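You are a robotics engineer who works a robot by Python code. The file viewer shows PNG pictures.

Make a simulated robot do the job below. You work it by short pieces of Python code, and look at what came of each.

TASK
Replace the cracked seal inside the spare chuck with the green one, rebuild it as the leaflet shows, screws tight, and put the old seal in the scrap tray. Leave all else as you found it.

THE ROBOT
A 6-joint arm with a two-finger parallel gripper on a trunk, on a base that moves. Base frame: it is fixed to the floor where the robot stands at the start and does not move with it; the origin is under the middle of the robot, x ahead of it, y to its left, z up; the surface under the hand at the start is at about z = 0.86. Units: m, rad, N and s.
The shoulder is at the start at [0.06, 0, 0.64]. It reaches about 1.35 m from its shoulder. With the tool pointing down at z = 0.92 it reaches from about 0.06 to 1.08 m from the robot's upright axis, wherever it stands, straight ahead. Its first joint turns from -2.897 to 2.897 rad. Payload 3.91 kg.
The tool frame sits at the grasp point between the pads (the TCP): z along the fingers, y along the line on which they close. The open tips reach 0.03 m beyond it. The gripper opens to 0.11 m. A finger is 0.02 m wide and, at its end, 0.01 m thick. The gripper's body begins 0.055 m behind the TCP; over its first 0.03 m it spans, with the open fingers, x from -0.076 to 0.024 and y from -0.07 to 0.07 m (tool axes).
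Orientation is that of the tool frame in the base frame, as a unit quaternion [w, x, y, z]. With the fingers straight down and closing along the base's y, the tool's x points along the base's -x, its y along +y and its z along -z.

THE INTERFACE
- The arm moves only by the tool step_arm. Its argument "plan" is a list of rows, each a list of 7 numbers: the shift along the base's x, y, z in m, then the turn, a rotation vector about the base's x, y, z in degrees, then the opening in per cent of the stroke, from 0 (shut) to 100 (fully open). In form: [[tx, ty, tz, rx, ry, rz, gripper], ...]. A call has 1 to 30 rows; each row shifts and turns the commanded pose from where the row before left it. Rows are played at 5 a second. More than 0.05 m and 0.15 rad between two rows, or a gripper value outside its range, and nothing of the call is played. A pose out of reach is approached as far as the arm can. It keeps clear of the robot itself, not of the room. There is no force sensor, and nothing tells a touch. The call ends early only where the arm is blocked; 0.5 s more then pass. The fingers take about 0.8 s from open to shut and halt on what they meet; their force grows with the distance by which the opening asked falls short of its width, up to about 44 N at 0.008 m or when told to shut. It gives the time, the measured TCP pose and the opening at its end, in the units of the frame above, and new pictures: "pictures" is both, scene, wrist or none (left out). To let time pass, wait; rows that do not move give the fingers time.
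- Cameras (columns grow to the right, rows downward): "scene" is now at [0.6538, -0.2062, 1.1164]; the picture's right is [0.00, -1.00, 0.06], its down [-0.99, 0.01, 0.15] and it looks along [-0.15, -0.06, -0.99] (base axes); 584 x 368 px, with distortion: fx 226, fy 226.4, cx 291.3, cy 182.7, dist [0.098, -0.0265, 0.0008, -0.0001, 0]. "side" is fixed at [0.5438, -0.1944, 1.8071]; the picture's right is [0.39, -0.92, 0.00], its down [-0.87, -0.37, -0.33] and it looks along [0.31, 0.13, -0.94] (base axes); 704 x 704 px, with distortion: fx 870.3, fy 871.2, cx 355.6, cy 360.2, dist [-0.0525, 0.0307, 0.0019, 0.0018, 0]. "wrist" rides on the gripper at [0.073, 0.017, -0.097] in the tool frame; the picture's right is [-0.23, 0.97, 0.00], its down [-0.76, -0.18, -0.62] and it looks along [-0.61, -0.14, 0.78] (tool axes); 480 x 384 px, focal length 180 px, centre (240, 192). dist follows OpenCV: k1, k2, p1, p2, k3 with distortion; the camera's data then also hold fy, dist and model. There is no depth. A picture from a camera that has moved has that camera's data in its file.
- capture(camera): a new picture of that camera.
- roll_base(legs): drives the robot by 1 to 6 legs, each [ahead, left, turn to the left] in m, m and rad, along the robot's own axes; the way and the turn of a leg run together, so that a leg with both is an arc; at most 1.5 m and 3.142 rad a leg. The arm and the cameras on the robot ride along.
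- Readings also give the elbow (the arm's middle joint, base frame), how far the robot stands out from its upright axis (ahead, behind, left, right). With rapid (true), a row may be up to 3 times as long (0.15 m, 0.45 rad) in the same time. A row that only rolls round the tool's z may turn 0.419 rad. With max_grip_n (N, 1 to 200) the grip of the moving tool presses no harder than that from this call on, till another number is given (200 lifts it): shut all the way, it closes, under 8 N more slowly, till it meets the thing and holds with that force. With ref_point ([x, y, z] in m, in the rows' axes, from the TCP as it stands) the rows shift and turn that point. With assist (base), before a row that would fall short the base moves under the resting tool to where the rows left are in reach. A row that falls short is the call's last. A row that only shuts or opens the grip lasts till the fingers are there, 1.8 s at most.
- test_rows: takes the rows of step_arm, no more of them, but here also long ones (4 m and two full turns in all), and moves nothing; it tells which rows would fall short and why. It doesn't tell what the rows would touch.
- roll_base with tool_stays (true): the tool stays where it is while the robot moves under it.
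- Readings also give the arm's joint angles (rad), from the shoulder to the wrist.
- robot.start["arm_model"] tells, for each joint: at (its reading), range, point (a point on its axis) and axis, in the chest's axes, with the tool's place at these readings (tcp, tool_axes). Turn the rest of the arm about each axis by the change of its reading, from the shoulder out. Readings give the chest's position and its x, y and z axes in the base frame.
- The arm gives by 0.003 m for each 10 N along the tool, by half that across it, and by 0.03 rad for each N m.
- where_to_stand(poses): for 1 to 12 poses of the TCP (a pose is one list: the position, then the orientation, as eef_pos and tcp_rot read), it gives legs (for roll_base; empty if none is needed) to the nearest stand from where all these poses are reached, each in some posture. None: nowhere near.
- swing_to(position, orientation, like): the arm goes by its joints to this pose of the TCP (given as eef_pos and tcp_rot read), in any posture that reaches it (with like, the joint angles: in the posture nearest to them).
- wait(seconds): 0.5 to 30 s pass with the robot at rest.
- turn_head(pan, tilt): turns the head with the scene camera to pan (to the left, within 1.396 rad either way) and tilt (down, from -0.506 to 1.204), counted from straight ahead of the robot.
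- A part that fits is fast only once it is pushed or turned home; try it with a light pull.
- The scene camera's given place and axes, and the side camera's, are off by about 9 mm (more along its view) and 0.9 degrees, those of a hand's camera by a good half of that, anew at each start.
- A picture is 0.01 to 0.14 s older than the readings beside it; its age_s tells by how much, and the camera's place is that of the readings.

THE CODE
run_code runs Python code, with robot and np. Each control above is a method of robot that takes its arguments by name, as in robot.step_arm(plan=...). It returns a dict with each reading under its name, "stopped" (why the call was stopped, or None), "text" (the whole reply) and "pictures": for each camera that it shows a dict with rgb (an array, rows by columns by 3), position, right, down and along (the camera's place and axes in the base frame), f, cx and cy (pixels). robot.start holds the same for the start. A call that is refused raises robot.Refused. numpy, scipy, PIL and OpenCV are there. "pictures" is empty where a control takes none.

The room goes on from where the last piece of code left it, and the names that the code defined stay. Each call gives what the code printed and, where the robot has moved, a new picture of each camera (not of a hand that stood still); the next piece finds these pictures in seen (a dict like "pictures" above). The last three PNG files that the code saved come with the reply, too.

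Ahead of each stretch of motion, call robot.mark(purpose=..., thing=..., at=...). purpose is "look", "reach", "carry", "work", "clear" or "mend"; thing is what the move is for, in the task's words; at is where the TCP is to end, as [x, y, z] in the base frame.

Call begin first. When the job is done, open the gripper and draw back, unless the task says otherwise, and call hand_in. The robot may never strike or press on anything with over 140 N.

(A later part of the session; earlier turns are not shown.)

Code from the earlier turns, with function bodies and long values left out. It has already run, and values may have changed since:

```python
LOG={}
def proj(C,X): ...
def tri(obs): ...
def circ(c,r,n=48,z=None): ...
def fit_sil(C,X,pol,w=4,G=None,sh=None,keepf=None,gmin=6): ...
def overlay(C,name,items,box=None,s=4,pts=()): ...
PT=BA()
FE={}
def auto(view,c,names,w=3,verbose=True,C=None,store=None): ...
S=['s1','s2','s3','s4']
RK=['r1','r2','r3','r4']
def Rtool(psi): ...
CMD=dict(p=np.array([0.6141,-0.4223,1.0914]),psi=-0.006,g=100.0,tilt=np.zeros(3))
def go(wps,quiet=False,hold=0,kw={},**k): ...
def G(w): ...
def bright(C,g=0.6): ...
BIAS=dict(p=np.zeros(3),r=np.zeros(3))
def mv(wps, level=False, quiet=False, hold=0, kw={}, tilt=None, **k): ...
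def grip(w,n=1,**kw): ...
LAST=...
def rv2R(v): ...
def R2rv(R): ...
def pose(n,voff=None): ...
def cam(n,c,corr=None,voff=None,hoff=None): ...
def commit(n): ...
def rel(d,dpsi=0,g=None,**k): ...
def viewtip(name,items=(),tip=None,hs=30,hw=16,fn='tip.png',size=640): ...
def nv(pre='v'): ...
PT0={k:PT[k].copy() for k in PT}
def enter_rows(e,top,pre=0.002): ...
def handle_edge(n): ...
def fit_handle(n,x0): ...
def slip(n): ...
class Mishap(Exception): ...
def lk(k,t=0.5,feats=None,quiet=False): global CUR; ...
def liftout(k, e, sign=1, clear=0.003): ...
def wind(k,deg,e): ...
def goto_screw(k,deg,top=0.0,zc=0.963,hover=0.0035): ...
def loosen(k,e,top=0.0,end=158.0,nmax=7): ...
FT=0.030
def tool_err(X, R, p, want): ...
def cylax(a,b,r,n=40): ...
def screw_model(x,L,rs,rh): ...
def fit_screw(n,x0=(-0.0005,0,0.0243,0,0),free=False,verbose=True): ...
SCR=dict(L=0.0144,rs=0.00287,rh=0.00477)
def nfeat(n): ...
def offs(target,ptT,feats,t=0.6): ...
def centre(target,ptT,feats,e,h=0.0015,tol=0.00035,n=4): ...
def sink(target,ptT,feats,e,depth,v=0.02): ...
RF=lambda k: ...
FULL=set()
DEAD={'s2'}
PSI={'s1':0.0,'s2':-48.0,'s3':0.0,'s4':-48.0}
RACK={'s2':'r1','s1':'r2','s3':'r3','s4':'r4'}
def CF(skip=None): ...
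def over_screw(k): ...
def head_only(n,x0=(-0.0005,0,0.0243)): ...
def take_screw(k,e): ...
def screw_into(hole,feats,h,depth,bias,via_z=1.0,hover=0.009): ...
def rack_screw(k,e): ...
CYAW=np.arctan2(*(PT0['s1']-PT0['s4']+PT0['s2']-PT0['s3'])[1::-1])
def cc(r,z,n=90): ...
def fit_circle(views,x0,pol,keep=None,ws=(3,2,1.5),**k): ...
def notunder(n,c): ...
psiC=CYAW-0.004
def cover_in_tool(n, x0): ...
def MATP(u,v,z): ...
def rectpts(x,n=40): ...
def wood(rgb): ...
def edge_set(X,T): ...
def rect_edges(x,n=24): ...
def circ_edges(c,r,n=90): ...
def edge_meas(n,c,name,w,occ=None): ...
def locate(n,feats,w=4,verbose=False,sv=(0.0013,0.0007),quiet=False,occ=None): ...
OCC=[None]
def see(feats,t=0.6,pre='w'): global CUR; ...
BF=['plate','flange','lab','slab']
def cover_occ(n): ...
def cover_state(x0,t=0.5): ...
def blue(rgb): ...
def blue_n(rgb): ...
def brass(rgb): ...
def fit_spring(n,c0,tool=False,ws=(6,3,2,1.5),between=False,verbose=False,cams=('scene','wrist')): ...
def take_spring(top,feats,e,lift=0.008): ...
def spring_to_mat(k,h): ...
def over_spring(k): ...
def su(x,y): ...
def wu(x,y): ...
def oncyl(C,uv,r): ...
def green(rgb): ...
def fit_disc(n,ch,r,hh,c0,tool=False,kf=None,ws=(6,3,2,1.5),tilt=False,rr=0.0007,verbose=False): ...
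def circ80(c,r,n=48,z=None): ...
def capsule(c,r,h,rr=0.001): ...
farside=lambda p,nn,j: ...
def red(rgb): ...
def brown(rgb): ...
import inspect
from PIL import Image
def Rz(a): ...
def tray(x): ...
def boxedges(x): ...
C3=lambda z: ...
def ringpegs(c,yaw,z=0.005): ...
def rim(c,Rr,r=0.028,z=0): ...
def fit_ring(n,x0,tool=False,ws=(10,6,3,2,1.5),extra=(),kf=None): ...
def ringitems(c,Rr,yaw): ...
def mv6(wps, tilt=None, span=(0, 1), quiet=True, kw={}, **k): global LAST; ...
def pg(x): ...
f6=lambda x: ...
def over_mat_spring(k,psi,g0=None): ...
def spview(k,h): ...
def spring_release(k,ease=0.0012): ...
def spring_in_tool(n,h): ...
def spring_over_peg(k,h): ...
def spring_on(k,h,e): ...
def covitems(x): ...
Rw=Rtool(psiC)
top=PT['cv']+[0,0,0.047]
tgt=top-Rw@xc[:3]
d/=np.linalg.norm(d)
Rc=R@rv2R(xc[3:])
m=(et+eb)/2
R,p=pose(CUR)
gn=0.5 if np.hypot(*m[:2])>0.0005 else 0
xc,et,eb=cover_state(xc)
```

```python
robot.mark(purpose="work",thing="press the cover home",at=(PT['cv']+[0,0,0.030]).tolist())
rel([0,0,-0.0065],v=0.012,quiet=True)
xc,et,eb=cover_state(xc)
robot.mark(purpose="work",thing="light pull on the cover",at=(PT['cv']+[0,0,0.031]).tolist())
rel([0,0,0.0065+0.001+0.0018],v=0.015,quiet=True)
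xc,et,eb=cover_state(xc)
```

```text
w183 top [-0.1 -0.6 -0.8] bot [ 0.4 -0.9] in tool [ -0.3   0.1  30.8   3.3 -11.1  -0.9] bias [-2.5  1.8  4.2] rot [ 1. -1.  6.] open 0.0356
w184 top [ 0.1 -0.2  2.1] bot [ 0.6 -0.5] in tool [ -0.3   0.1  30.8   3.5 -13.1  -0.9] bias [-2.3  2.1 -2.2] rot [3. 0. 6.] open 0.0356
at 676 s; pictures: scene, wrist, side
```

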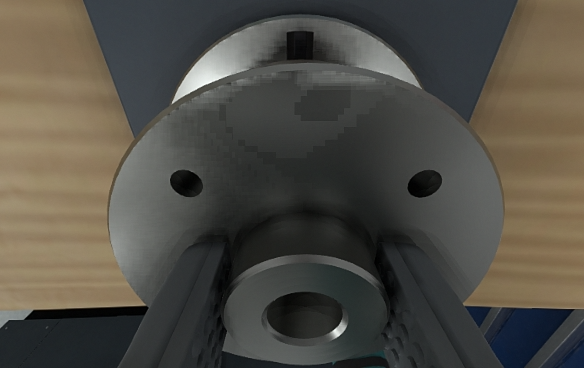

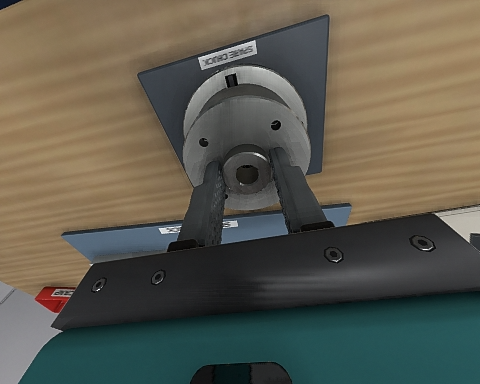

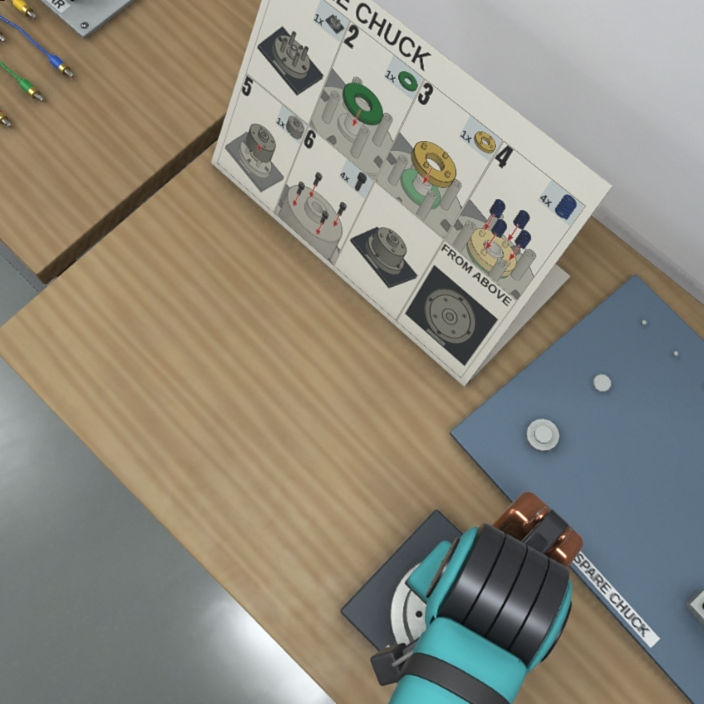

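```python
import linecache
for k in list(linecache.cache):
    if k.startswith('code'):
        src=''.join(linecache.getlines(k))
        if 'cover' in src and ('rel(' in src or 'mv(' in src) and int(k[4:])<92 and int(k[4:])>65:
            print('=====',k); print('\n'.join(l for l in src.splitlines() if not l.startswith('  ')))
for n in ['w94','w95','w96','w97','w98','w99','w100','w101','w102','w103','w104','w105','w106']:
    if n in LOG:
        R,p=pose(n); print(n,np.round((p-PT['cv'])*1000,1),np.round(R2rv(R@Rtool(psiC).T)*1000),LOG[n]['open'])
```

```text
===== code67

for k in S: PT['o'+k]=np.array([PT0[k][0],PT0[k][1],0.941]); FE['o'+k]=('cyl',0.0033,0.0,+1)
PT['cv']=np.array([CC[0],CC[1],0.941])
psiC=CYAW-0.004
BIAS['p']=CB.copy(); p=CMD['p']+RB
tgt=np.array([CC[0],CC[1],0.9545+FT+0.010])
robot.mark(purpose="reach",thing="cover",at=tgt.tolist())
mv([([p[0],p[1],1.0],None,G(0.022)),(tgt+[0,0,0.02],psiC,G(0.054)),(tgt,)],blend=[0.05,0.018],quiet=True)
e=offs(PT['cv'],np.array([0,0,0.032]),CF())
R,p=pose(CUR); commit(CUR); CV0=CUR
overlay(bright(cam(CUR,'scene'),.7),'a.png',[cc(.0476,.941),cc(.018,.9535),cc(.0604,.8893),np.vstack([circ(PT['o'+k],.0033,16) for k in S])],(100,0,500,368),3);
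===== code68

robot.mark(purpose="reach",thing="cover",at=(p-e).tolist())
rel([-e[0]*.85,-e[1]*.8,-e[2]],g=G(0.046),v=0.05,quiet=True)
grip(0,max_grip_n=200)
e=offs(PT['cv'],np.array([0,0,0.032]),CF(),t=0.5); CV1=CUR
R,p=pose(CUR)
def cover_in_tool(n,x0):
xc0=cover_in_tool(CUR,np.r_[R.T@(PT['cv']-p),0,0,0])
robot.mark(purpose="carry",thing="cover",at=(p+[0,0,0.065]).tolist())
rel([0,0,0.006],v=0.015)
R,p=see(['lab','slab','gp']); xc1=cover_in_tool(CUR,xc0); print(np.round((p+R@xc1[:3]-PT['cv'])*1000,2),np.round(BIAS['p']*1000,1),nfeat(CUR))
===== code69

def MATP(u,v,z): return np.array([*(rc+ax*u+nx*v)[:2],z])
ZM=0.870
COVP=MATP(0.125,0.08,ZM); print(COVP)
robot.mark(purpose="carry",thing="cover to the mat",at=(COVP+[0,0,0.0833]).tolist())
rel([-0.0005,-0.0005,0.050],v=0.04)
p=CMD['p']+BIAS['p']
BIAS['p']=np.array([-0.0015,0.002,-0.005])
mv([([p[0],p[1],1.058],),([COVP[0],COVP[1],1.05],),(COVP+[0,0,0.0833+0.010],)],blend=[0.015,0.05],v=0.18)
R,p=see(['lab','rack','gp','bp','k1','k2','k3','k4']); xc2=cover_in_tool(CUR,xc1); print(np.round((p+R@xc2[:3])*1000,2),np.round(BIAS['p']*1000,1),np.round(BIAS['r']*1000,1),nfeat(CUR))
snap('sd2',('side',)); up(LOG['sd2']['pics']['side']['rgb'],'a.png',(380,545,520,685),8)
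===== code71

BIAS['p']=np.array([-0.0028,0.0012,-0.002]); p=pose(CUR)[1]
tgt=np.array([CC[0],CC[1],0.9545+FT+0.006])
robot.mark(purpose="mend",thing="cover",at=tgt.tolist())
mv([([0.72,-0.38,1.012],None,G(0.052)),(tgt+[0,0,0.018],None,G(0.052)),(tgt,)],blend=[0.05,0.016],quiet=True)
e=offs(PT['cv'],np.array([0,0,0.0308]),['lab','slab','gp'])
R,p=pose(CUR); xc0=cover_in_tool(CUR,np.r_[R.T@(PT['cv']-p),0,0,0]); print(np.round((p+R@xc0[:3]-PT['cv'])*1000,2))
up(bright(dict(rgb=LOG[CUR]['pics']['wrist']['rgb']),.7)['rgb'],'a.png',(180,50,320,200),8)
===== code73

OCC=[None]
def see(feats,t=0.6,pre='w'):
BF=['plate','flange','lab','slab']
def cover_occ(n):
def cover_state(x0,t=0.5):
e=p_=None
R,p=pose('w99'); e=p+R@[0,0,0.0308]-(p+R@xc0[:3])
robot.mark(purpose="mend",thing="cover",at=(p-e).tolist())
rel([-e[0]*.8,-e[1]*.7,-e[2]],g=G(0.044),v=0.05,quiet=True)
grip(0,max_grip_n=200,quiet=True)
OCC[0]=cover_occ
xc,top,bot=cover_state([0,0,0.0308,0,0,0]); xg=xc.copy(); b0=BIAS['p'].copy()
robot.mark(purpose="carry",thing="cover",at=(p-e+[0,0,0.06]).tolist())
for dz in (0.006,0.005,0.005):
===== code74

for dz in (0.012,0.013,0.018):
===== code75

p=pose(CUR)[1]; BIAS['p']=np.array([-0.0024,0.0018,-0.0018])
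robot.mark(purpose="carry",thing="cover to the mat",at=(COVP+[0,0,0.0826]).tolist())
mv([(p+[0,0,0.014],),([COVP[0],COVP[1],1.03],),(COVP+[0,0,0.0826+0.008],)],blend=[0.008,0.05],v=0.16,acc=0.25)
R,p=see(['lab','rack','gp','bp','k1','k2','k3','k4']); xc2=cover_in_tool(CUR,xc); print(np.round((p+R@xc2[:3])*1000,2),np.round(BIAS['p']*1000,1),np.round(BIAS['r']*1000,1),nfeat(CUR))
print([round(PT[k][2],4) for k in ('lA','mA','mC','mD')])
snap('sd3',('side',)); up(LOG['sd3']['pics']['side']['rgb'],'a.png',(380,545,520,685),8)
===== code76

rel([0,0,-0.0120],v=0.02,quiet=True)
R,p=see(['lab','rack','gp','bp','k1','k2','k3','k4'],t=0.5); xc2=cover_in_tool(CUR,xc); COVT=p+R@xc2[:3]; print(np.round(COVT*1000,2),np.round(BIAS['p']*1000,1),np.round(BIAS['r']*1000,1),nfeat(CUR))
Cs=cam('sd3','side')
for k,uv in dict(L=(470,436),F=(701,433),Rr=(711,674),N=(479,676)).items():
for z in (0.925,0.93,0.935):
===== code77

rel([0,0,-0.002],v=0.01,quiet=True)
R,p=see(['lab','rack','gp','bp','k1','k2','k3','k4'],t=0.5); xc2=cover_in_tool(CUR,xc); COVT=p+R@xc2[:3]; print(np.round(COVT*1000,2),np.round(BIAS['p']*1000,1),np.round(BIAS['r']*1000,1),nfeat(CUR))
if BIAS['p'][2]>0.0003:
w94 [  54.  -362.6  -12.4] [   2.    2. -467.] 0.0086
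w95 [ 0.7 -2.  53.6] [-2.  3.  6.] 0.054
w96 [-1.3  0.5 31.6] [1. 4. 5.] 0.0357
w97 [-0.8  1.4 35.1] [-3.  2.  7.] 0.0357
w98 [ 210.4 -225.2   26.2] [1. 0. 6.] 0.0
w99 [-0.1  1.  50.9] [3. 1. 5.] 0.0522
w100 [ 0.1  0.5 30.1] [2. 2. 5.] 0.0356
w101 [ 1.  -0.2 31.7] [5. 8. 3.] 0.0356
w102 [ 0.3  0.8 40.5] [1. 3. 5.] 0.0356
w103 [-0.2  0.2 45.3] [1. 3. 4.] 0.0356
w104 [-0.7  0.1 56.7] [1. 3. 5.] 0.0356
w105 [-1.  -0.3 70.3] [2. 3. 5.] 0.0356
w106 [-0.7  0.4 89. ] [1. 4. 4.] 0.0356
at 676 s; pictures: none, as the robot has not moved
```

```python
robot.mark(purpose="work",thing="lift the cover clear and press it home again",at=(PT['cv']+[0,0,0.030]).tolist())
rel([0,0,0.008],v=0.025,quiet=True)
xc,et,eb=cover_state(xc); m=(et+eb)/2
if np.hypot(*m[:2])>0.0013: raise Mishap('off centre')
gn=0.5 if np.hypot(*m[:2])>0.0005 else 0
rel([-m[0]*gn,-m[1]*gn,-et[2]-0.0105],v=0.014,quiet=True)
xc,et,eb=cover_state(xc)
robot.mark(purpose="work",thing="light pull on the cover",at=(PT['cv']+[0,0,0.031]).tolist())
rel([0,0,BIAS['p'][2]+0.0022+0.0022],v=0.015,quiet=True)
xc,et,eb=cover_state(xc)
```

```text
w185 top [-0.4 -0.2 10.5] bot [ 0.1 -0.4] in tool [ -0.4   0.1  30.8   4.  -12.9  -1. ] bias [-2.8  2.1 -1.8] rot [3. 1. 6.] open 0.0356
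w186 top [-0.5 -0.4 -0.8] bot [-0.  -0.8] in tool [ -0.3   0.1  30.7   5.1 -12.1  -0.5] bias [-2.9  1.9  7.7] rot [ 2. -0.  6.] open 0.0357
w187 top [-0.  -0.2  1.7] bot [ 0.4 -0.5] in tool [ -0.3   0.1  30.6   4.  -12.9  -0.4] bias [-2.3  2.  -2. ] rot [3. 1. 6.] open 0.0356
at 682 s; pictures: scene, wrist, side
```

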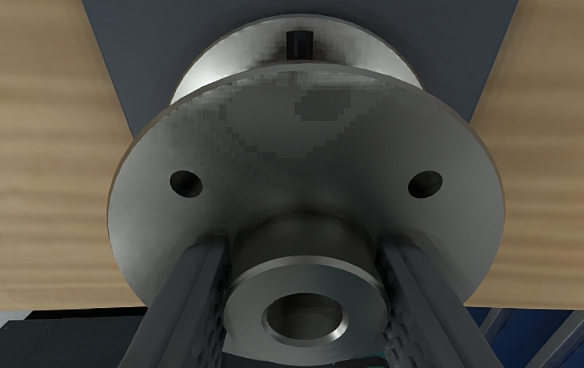

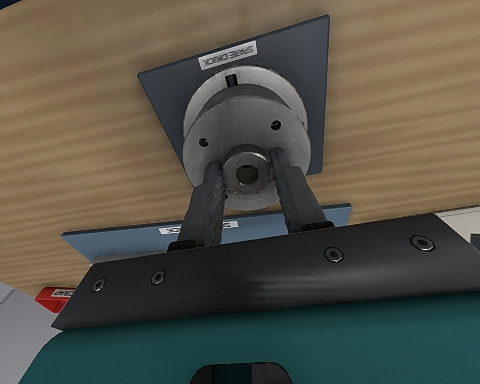

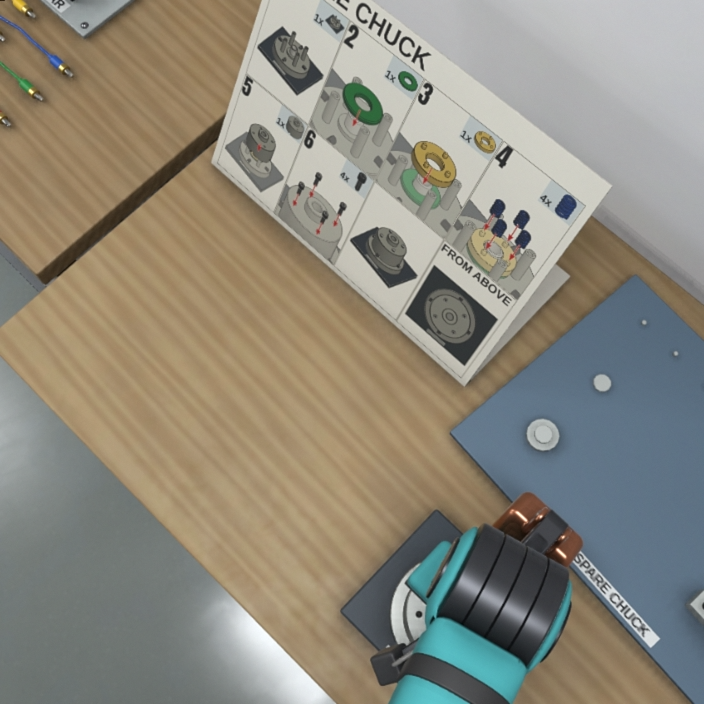

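```python
robot.mark(purpose="carry",thing="cover on to its seat",at=(PT['cv']+[0,0,0.0305]).tolist())
rel([0,0.0002,-0.0034],v=0.012,quiet=True)
xc,et,eb=cover_state(xc)
robot.mark(purpose="clear",thing="cover seated",at=(PT['cv']+[0,0,0.055]).tolist())
grip(0.044,quiet=True); OCC[0]=None
rel([0,0,0.022],v=0.06,quiet=True)
R,p=see(BF,t=0.5); xcv=cover_in_tool(CUR,np.r_[R.T@(PT['cv']-p),0,0,0]); Rc=R@rv2R(xcv[3:])
print('top',np.round((p+R@xcv[:3]-PT['cv'])*1000,2),'rot',np.round(R2rv(Rc@Rtool(CYAW).T)*1000,1),nfeat(CUR),LOG[CUR]['ed'])
for n in ('w95','w99'):
    locate(n,BF,quiet=True); R_,p_=pose(n); x_=cover_in_tool(n,np.r_[R_.T@(PT['cv']-p_),0,0,0]); print(n,'top',np.round((p_+R_@x_[:3]-PT['cv'])*1000,2),'rot',np.round(R2rv(R_@rv2R(x_[3:])@Rtool(CYAW).T)*1000,1))
viewtip(CUR,covitems(xcv),tip=xcv[:3],hs=180,hw=80)
```

```text
w188 top [-0.1 -0.2 -0.9] bot [ 0.3 -0.4] in tool [ -0.3   0.1  30.6   3.9 -11.9  -0.3] bias [-2.4  2.  -1.1] rot [2. 1. 6.] open 0.0356
cover in tool [ 0.07  0.07 51.42  0.35 -3.14  1.69] ['scene', 'scene', 'scene', 'scene', 'wrist', 'wrist', 'wrist', 'wrist'] res 0.62
top [-0.13 -0.16 -0.49] rot [1.1 0.1 0.6] [0, 8] {('scene', 'plate'): (24, -0.1), ('scene', 'flange'): (33, -0.07), ('wrist', 'plate'): (72, -0.12), ('wrist', 'flange'): (60, 0.54)}
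cover in tool [ 1.04  1.9  53.67 -4.45 -1.99  8.68] ['scene', 'scene', 'scene', 'scene', 'wrist', 'wrist', 'wrist', 'wrist'] res 0.18
w95 top [ 0.52  0.15 -0.53] rot [ 1.2  0.1 -9. ]
cover in tool [-1.03 -0.55 50.73  0.74 -2.62 -1.95] ['scene', 'scene', 'scene', 'scene', 'wrist', 'wrist', 'wrist', 'wrist'] res 0.25
w99 top [ 0.62  0.3  -0.54] rot [ 0.7 -1.   3.4]
at 686 s; pictures: scene, wrist, side, tip.png
```

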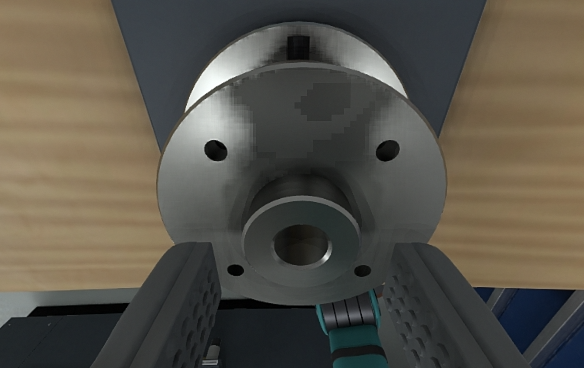

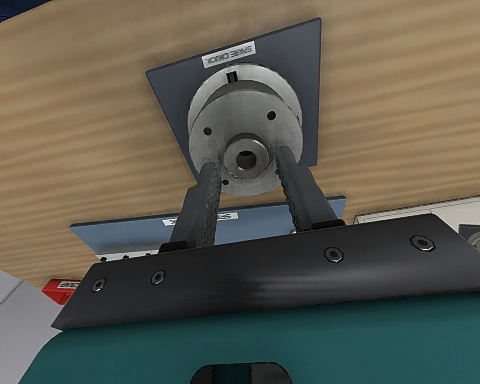

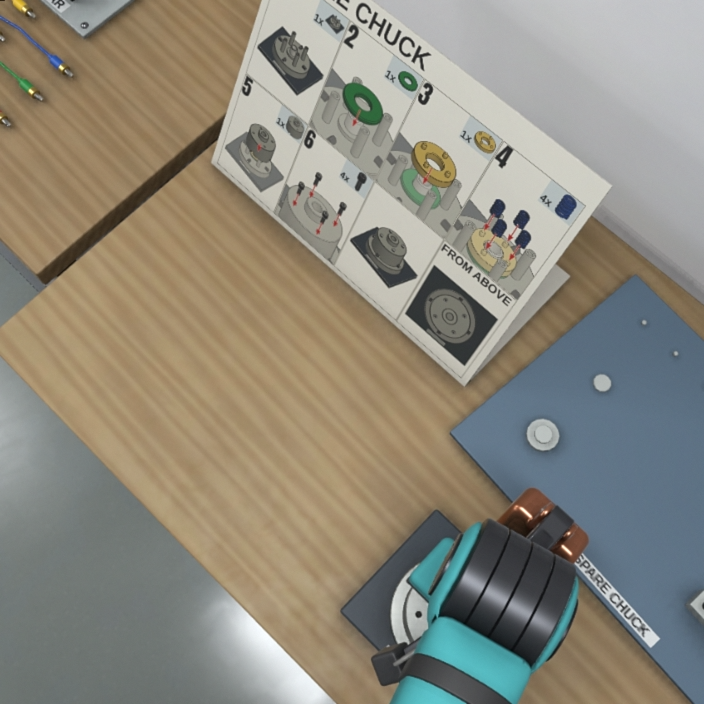

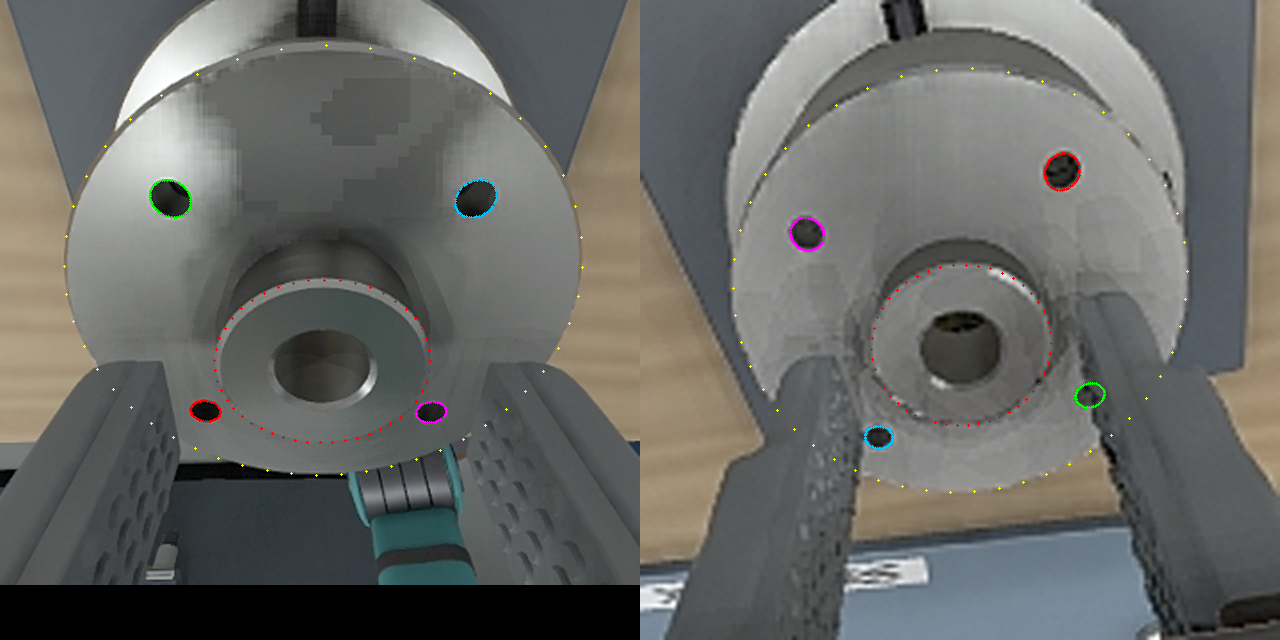

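```python
print({k:FE[k] for k in ('s1','os1','r1','boss','gp','bp')}, SCR, RACK, PSI, RK)
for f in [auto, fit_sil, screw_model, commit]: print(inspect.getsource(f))
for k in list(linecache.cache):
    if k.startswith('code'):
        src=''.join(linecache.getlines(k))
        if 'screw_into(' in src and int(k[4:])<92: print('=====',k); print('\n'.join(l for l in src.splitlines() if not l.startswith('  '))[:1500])
ims=[]
for n,c in (('w174','scene'),('w174','wrist')):
    C=cam(n,c); u=proj(C,PT['r1']/2+PT['r2']/2); h=110 if c=='scene' else 60
    im=overlay(bright(C,.7),None,[circ(PT[r]+[0,0,z],.0048) for z in (0.006,) for r in ('r1','r2','r3','r4')],(u[0]-h,u[1]-h/2,u[0]+h,u[1]+h/2),600/h); o=np.zeros((600,1200,3),np.uint8); o[:im.shape[0],:im.shape[1]]=im[:600,:1200]; ims.append(o)
Image.fromarray(np.vstack(ims)).save('a.png')
```

```text
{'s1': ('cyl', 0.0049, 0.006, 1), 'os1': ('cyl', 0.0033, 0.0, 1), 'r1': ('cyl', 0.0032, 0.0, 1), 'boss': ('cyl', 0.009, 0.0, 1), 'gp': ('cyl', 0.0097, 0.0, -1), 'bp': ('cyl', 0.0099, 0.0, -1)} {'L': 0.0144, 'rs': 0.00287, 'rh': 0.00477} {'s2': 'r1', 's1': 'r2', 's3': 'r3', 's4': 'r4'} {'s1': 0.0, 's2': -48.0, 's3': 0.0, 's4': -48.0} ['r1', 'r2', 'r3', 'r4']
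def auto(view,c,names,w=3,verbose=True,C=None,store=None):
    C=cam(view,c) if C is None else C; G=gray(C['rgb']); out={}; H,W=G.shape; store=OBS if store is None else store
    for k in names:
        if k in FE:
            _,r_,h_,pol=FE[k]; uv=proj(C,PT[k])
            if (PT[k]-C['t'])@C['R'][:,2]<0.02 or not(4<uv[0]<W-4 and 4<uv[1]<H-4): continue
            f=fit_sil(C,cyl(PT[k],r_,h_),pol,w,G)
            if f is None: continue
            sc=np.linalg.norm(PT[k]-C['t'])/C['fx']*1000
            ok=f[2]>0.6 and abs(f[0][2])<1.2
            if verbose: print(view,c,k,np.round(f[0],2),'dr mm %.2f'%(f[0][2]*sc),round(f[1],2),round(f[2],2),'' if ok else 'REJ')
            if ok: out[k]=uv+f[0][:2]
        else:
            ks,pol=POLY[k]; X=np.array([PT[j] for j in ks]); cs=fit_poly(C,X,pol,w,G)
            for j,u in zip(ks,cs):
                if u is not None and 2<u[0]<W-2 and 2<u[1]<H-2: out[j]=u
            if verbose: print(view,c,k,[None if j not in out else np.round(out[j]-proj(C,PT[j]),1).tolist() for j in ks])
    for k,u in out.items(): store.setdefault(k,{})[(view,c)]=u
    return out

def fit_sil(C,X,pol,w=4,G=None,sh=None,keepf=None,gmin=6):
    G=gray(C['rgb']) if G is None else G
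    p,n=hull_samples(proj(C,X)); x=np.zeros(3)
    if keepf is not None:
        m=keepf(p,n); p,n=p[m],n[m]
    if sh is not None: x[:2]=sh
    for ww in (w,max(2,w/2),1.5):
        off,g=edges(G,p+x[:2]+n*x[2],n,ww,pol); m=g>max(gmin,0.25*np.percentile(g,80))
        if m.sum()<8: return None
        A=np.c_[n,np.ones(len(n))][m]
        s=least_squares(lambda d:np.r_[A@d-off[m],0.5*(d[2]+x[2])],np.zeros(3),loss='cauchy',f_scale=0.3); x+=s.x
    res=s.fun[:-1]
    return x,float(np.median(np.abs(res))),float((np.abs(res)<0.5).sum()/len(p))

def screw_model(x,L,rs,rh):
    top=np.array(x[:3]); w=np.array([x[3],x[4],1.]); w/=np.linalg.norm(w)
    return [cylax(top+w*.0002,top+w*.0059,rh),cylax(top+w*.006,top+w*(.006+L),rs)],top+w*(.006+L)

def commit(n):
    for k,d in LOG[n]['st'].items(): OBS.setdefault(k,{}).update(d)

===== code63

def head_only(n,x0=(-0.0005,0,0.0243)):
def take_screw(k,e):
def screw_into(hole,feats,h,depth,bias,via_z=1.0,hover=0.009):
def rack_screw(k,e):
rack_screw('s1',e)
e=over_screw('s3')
at 686 s; pictures: a.png
```

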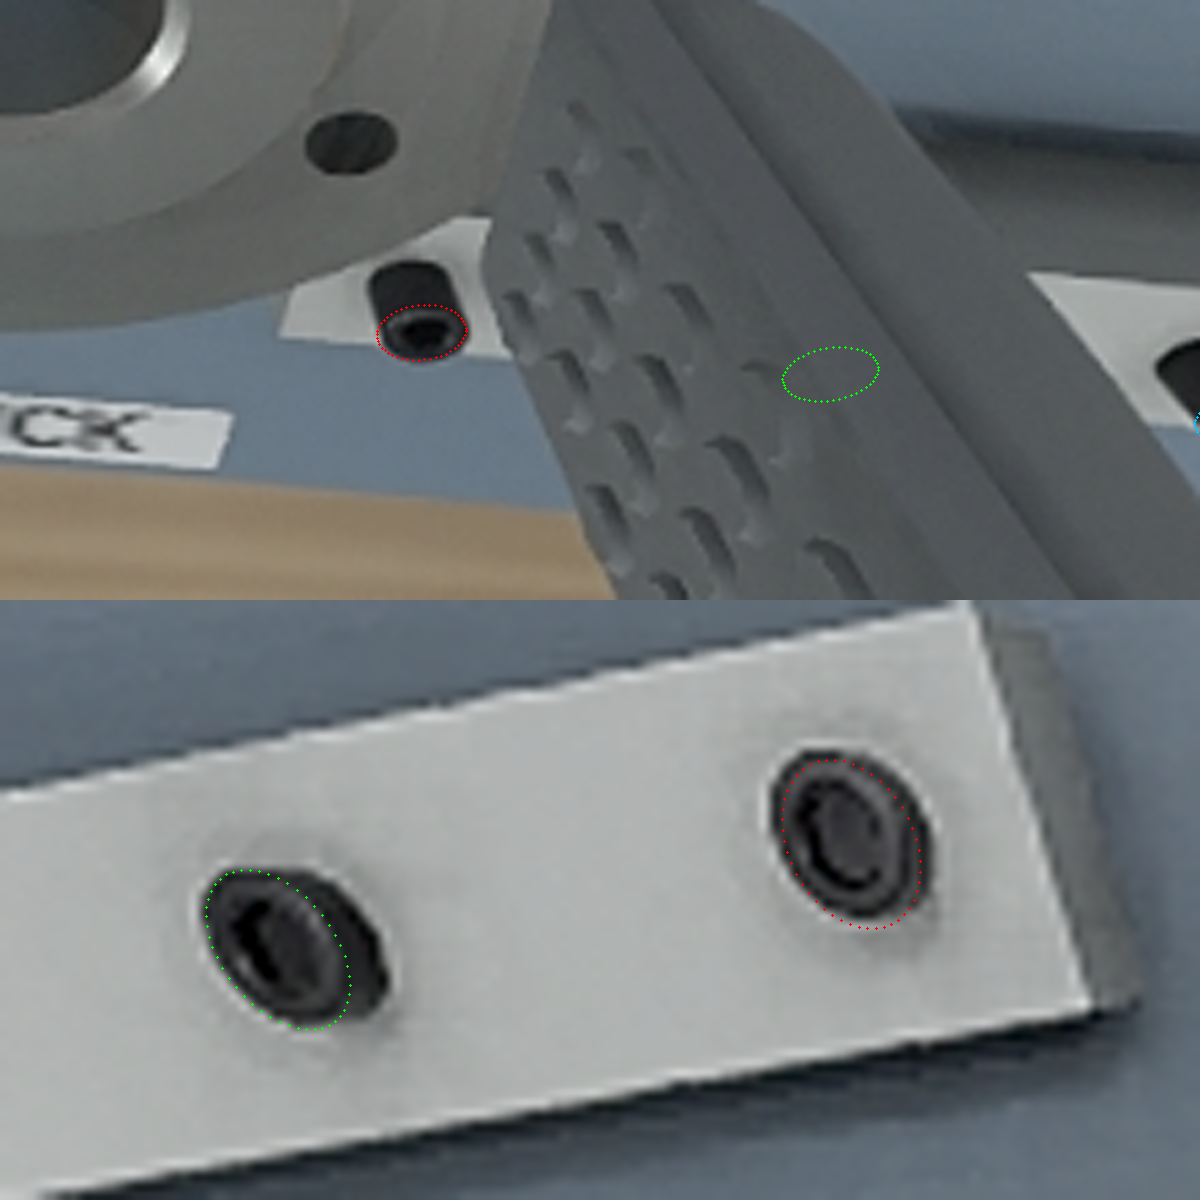

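```python
for r in RK: PT['h'+r]=PT[r]+[0,0,0.006]; FE['h'+r]=FE['s1']
def RF2(skip=None): return [('h'+r if r in FULL else r) for r in RK if r!=skip]+['lab','rack']
def over_rack(k):
    r=RACK[k]; p=CMD['p']+BIAS['p']; BIAS['p']=np.array([-0.0015,0.0024,-0.0015]); top=PT['h'+r]; tgt=top+[0,0,FT+0.008]
    robot.mark(purpose="reach",thing="screw in the rack",at=(top+[0,0,0.0247]).tolist())
    mv([([p[0],p[1],max(p[2]+0.012,1.005)],None,None),([tgt[0],tgt[1],0.985],np.radians(PSI[k]),G(0.022)),(tgt,)],blend=[0.008,0.04],quiet=True)
    R,p=see(RF2()); o=[(cam(CUR,c),auto(CUR,c,['h'+r],store={},verbose=False).get('h'+r)) for c in ('scene','wrist')]
    if all(u is not None for C,u in o):
        t=tri(o)[0]; print('head off',np.round((t-top)*1000,2))
        if np.linalg.norm(t-top)<0.002: top=np.r_[t[:2],(t[2]+top[2])/2]
    e=p+R@[0,0,0.0247]-top; print(CUR,k,'e',np.round(e*1000,1),'bias',np.round(BIAS['p']*1000,1),nfeat(CUR)); return e
def from_rack(k,e):
    r=RACK[k]
    rel([-e[0]*.85,-e[1]*.75,-e[2]],g=G(0.017),v=0.04,quiet=True)
    R,p=see(RF2(r),t=0.5); e=p+R@[0,0,0.0247]-PT['h'+r]; print(CUR,'at head',np.round(e*1000,1))
    if e[2]>0.001 or np.hypot(*e[:2])>0.0014: rel([-e[0]*.6,-e[1]*.6,-e[2]*.8],v=0.03,quiet=True)
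    grip(0,max_grip_n=20,quiet=True)
    robot.mark(purpose="carry",thing="screw to the cover",at=(PT0[k]+[0,0,0.0287]).tolist())
    rel([0,0,0.020],v=0.03,quiet=True)
    if LAST['opening']<0.007: raise Mishap('screw did not follow')
    FULL.discard(r); R,p=see(RF2(r),t=0.5); x,(mdl,tipT)=fit_screw(CUR,(0,0,0.0247,0,0)); print('screw in tool',np.round(x*1000,1),'tip above rack',np.round((p+R@tipT-PT[r])*1000,1),LAST['opening'])
    viewtip(CUR,[p+m@R.T for m in mdl]+[circ(PT[r],.0034)],tip=np.array([0,0,0.039]),hs=50,hw=25,size=500)
    return x[:3]
e=over_rack('s2'); h=from_rack('s2',e)
```

```text
head off [-0.7  -0.23 -0.13]
w190 s2 e [ 0.7 -0.  13.9] bias [-1.5  2.1 -1. ] [7, 9]
w191 at head [-2.  -0.3  0.2]
fit [ 0.0002 -0.0001  0.025  -0.0067  0.0101] med res 0.12 n 199 [65, 96, 18, 18]
screw in tool [ 0.2 -0.1 25.  -6.7 10.1] tip above rack [-0.2  0.3  5.4] 0.0088
at 695 s; pictures: scene, wrist, side, tip.png
```

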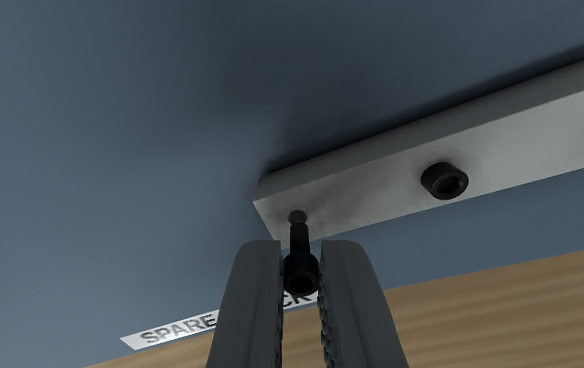

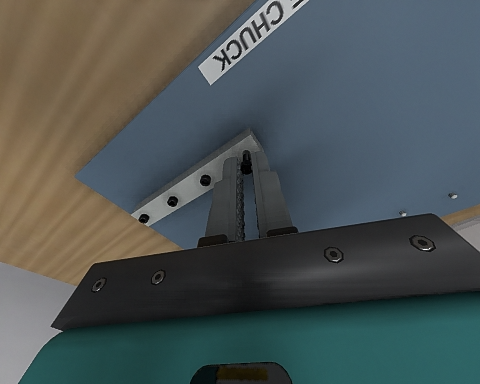

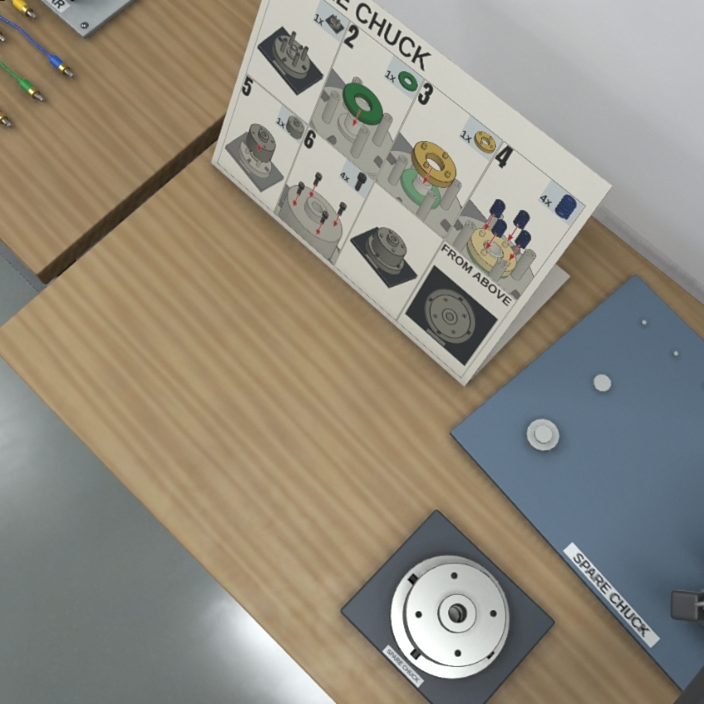

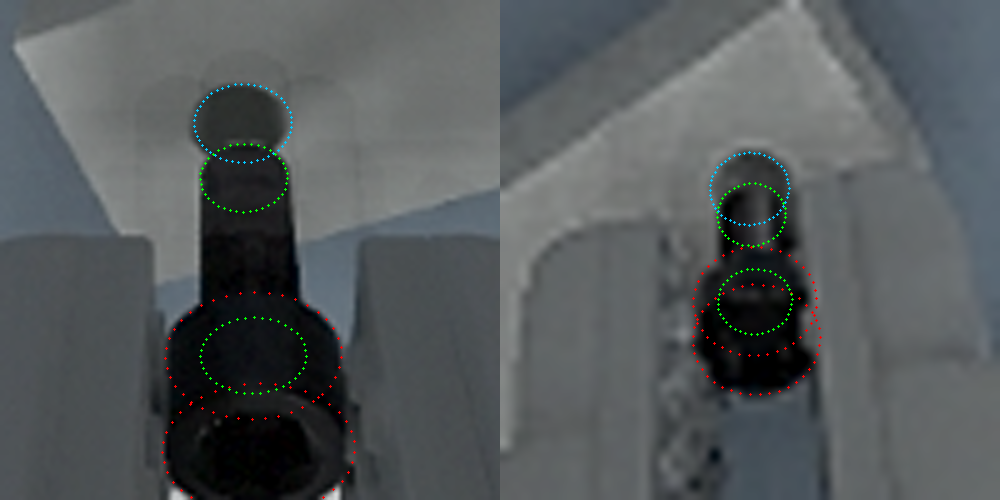

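```python
for k in S: PT['o'+k]=np.array([PT0[k][0]-0.0001,PT0[k][1]-0.0001,0.9407]); PT[k]=PT0[k]+[0,0,0.004]
def CF(skip=None): return [('o'+k if k in DEAD else k) for k in S if k!=skip]+['boss']+BF
def to_cover(k,h):
    hole=PT['o'+k]; feats=CF(k); p=pose(CUR)[1]; BIAS['p']=np.array([-0.0027,0.0021,-0.002]); psi=CMD['psi']
    tgt=hole+[0,0,0.006]-Rtool(psi)@(h+[0,0,0.0204]); d=tgt[:2]-p[:2]; d/=np.linalg.norm(d)
    mv([([p[0],p[1],0.965],),([*(tgt[:2]-0.12*d),1.014],),([tgt[0],tgt[1],1.014],),(tgt,)],blend=[0.012,0.04,0.009],v=0.17,quiet=True)
    if LAST['opening']<0.007: raise Mishap('screw lost')
    R,p=see(feats); x,(mdl,tipT)=fit_screw(CUR,(*h,0,0),verbose=False); e=p+R@tipT-hole; print(CUR,'tip',np.round(tipT*1000,1),'off',np.round(e*1000,2),nfeat(CUR))
    viewtip(CUR,[p+m@R.T for m in mdl]+[circ(hole,.0034)],tip=np.array([0,0,0.039]),hs=50,hw=25,size=400,fn='a.png')
    if np.hypot(*e[:2])>0.004: raise Mishap('far off')
    if np.hypot(*e[:2])>0.0006:
        rel([-e[0]*.8,-e[1]*.7,0.002-e[2]],v=0.04,quiet=True); e=offs(hole,tipT,feats,t=0.5)
    if np.hypot(e[0],e[1])>0.0012:
        rel([-e[0]*.7,-e[1]*.5,0.0015-e[2]],v=0.04,quiet=True); e=offs(hole,tipT,feats,t=0.5)
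    robot.mark(purpose="work",thing="screw into its hole",at=(PT0[k]+[0,0,0.0287]).tolist())
    go([(CMD['p']+[-e[0]*.5,-e[1]*.3,-0.001],),(CMD['p']+[-e[0]*.5,-e[1]*.3,-0.004-e[2]],)],v=0.02,blend=0.001,quiet=True); e=offs(hole,tipT,feats,t=0.5)
    h2=head_only(CUR,x[:3])
    if e[2]>-0.002 or abs(h2[2]-x[2])>0.0012: print(h2,x); raise Mishap('screw not entering')
    rel([-e[0]*.6,-e[1]*.4,-0.0112-e[2]],v=0.025,quiet=True)
    R,p=see(feats,t=0.5); h2=head_only(CUR,x[:3]); d=p+R@h2-PT0[k]; print(CUR,'head over tight place',np.round(d*1000,2),'in tool',np.round(h2*1000,1),'bias',np.round(BIAS['p']*1000,1))
    return d
def drop_screw(k):
    robot.mark(purpose="clear",thing="screw standing in its hole",at=(pose(CUR)[1]+[0,0,0.02]).tolist())
    grip(0.017,quiet=True); rel([0,0,0.016],v=0.06,quiet=True); DEAD.discard(k)
    R,p=see(CF(k),t=0.5); o=[(cam(CUR,c),auto(CUR,c,[k],store={},verbose=False).get(k)) for c in ('scene','wrist')]
    if all(u is not None for C,u in o): t=tri(o)[0]; print(k,'head',np.round((t-PT0[k])*1000,2)); PT[k]=t
    HEXV[k]=CUR
    viewtip(CUR,[circ(PT[k],.0048)],tip=R.T@(PT[k]-p),hs=30,hw=16,size=400)
HEXV={}
d=to_cover('s2',h)
```

```text
w193 tip [-0.1  0.2 45.5] off [ 1.41 -0.23  7.11] [1, 7]
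w194 off [ 0.19 -0.19  2.07] bias [-1.8  1.6 -0.8] rot [3. 1. 4.] [1, 8] open 0.0088
w195 off [-0.44 -0.47 -3.62] bias [-2.3  1.2 -0.3] rot [3. 2. 4.] [1, 7] open 0.0088
w196 head over tight place [0.82 0.2  4.27] in tool [-1.8  0.8 24.2] bias [-3.   2.6 -0. ]
at 703 s; pictures: scene, wrist, side, a.png
```

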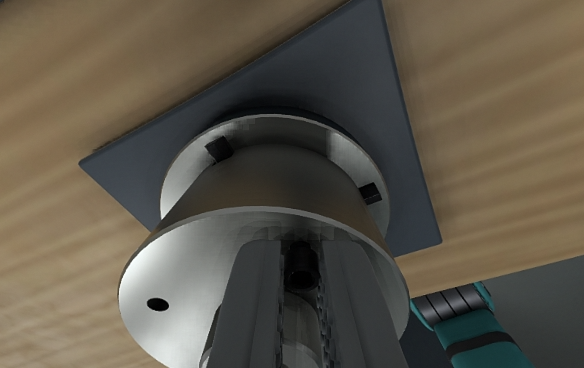

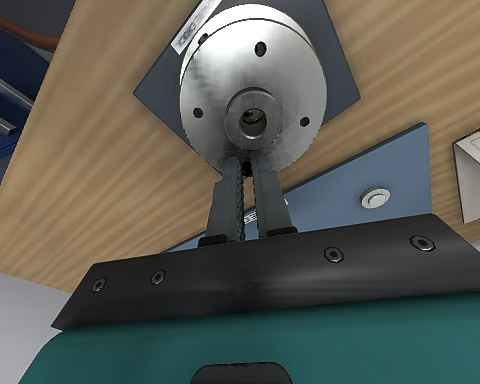

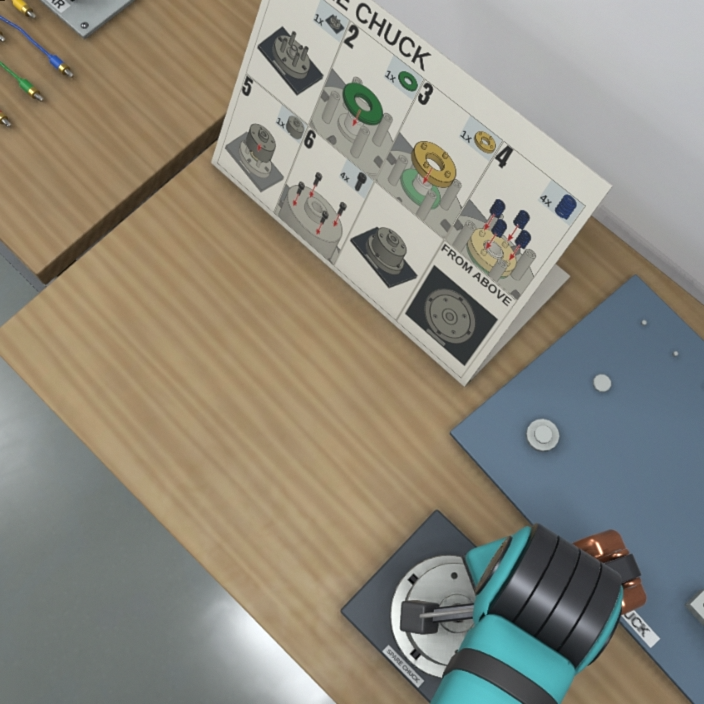

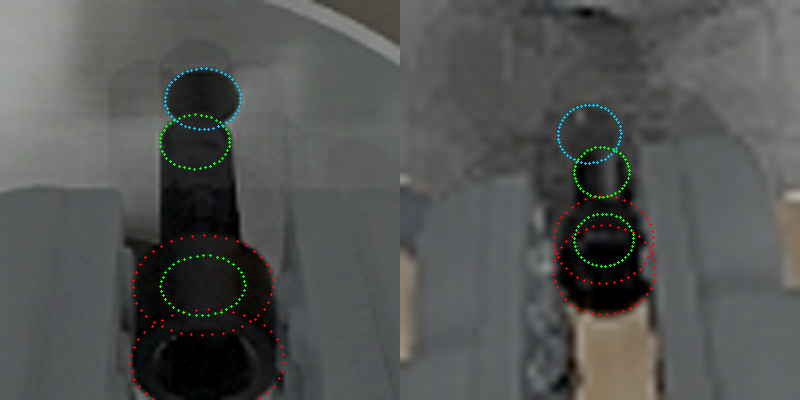

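```python
viewtip(CUR,[],tip=np.array([0,0,0.027]),hs=40,hw=20,size=500,fn='a.png')
drop_screw('s2')
```

```text
s2 head [ 0.14 -0.15  3.42]
at 705 s; pictures: scene, wrist, side, a.png, tip.png
```

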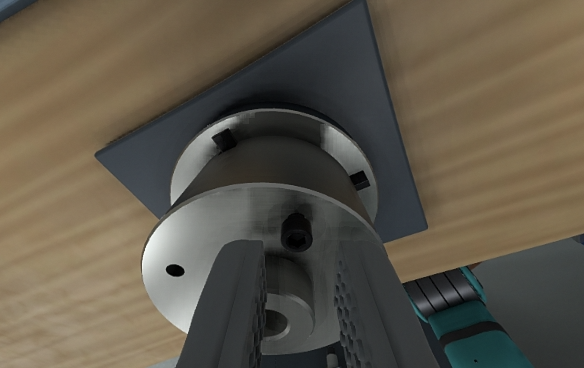

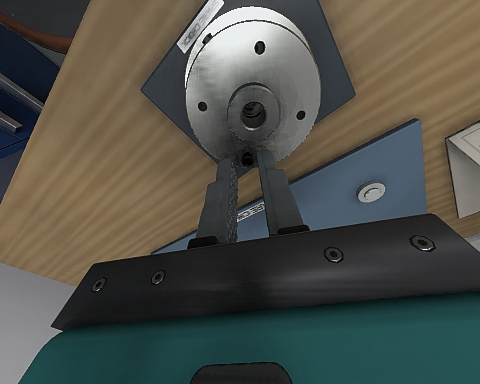

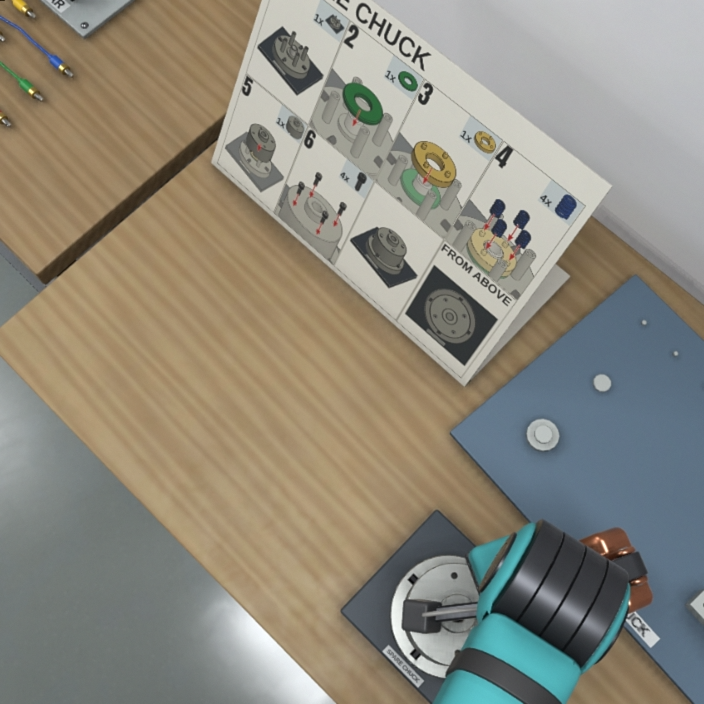

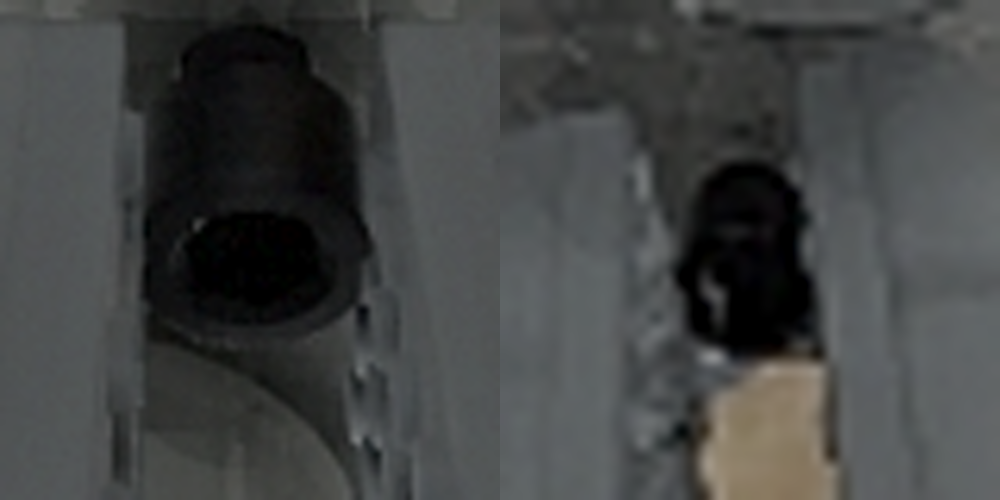

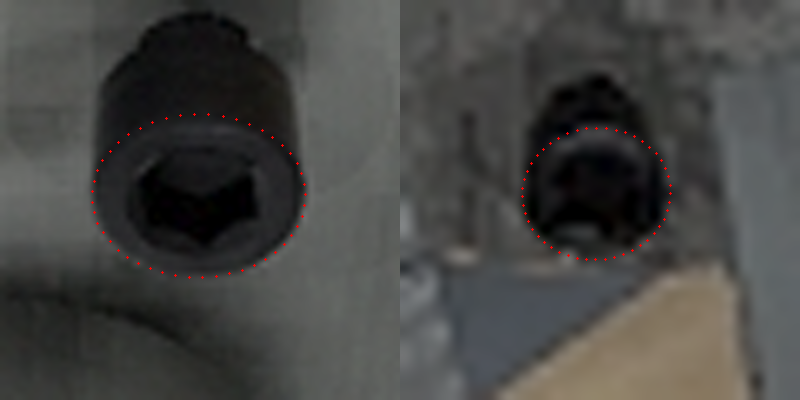

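```python
e=over_rack('s1'); h=from_rack('s1',e); d=to_cover('s1',h)
if d[2]>0.0055: raise Mishap('stands high')
drop_screw('s1')
```

```text
head off [-0.38 -0.18 -0.14]
w198 s1 e [ 0.4  0.8 12.2] bias [-1.4  3.1 -2.7] [5, 10]
w199 at head [-0.3 -0.3  0.9]
fit [-0.      0.0001  0.0256  0.0017  0.0018] med res 0.11 n 225 [82, 100, 18, 23]
screw in tool [-0.   0.1 25.6  1.7  1.8] tip above rack [-0.2 -1.   6. ] 0.0088
w201 tip [-0.4  0.  46.2] off [0.46 0.21 4.08] [1, 11]
w202 off [ 0.35 -0.06 -2.91] bias [-2.4  2.2 -2.6] rot [-2.  3.  3.] [1, 11] open 0.0088
w203 head over tight place [ 0.15 -0.08  3.46] in tool [-0.2  0.2 26.2] bias [-2.2  2.2 -1.7]
s1 head [ 0.12 -0.1   3.34]
at 724 s; pictures: scene, wrist, side, a.png, tip.png
```

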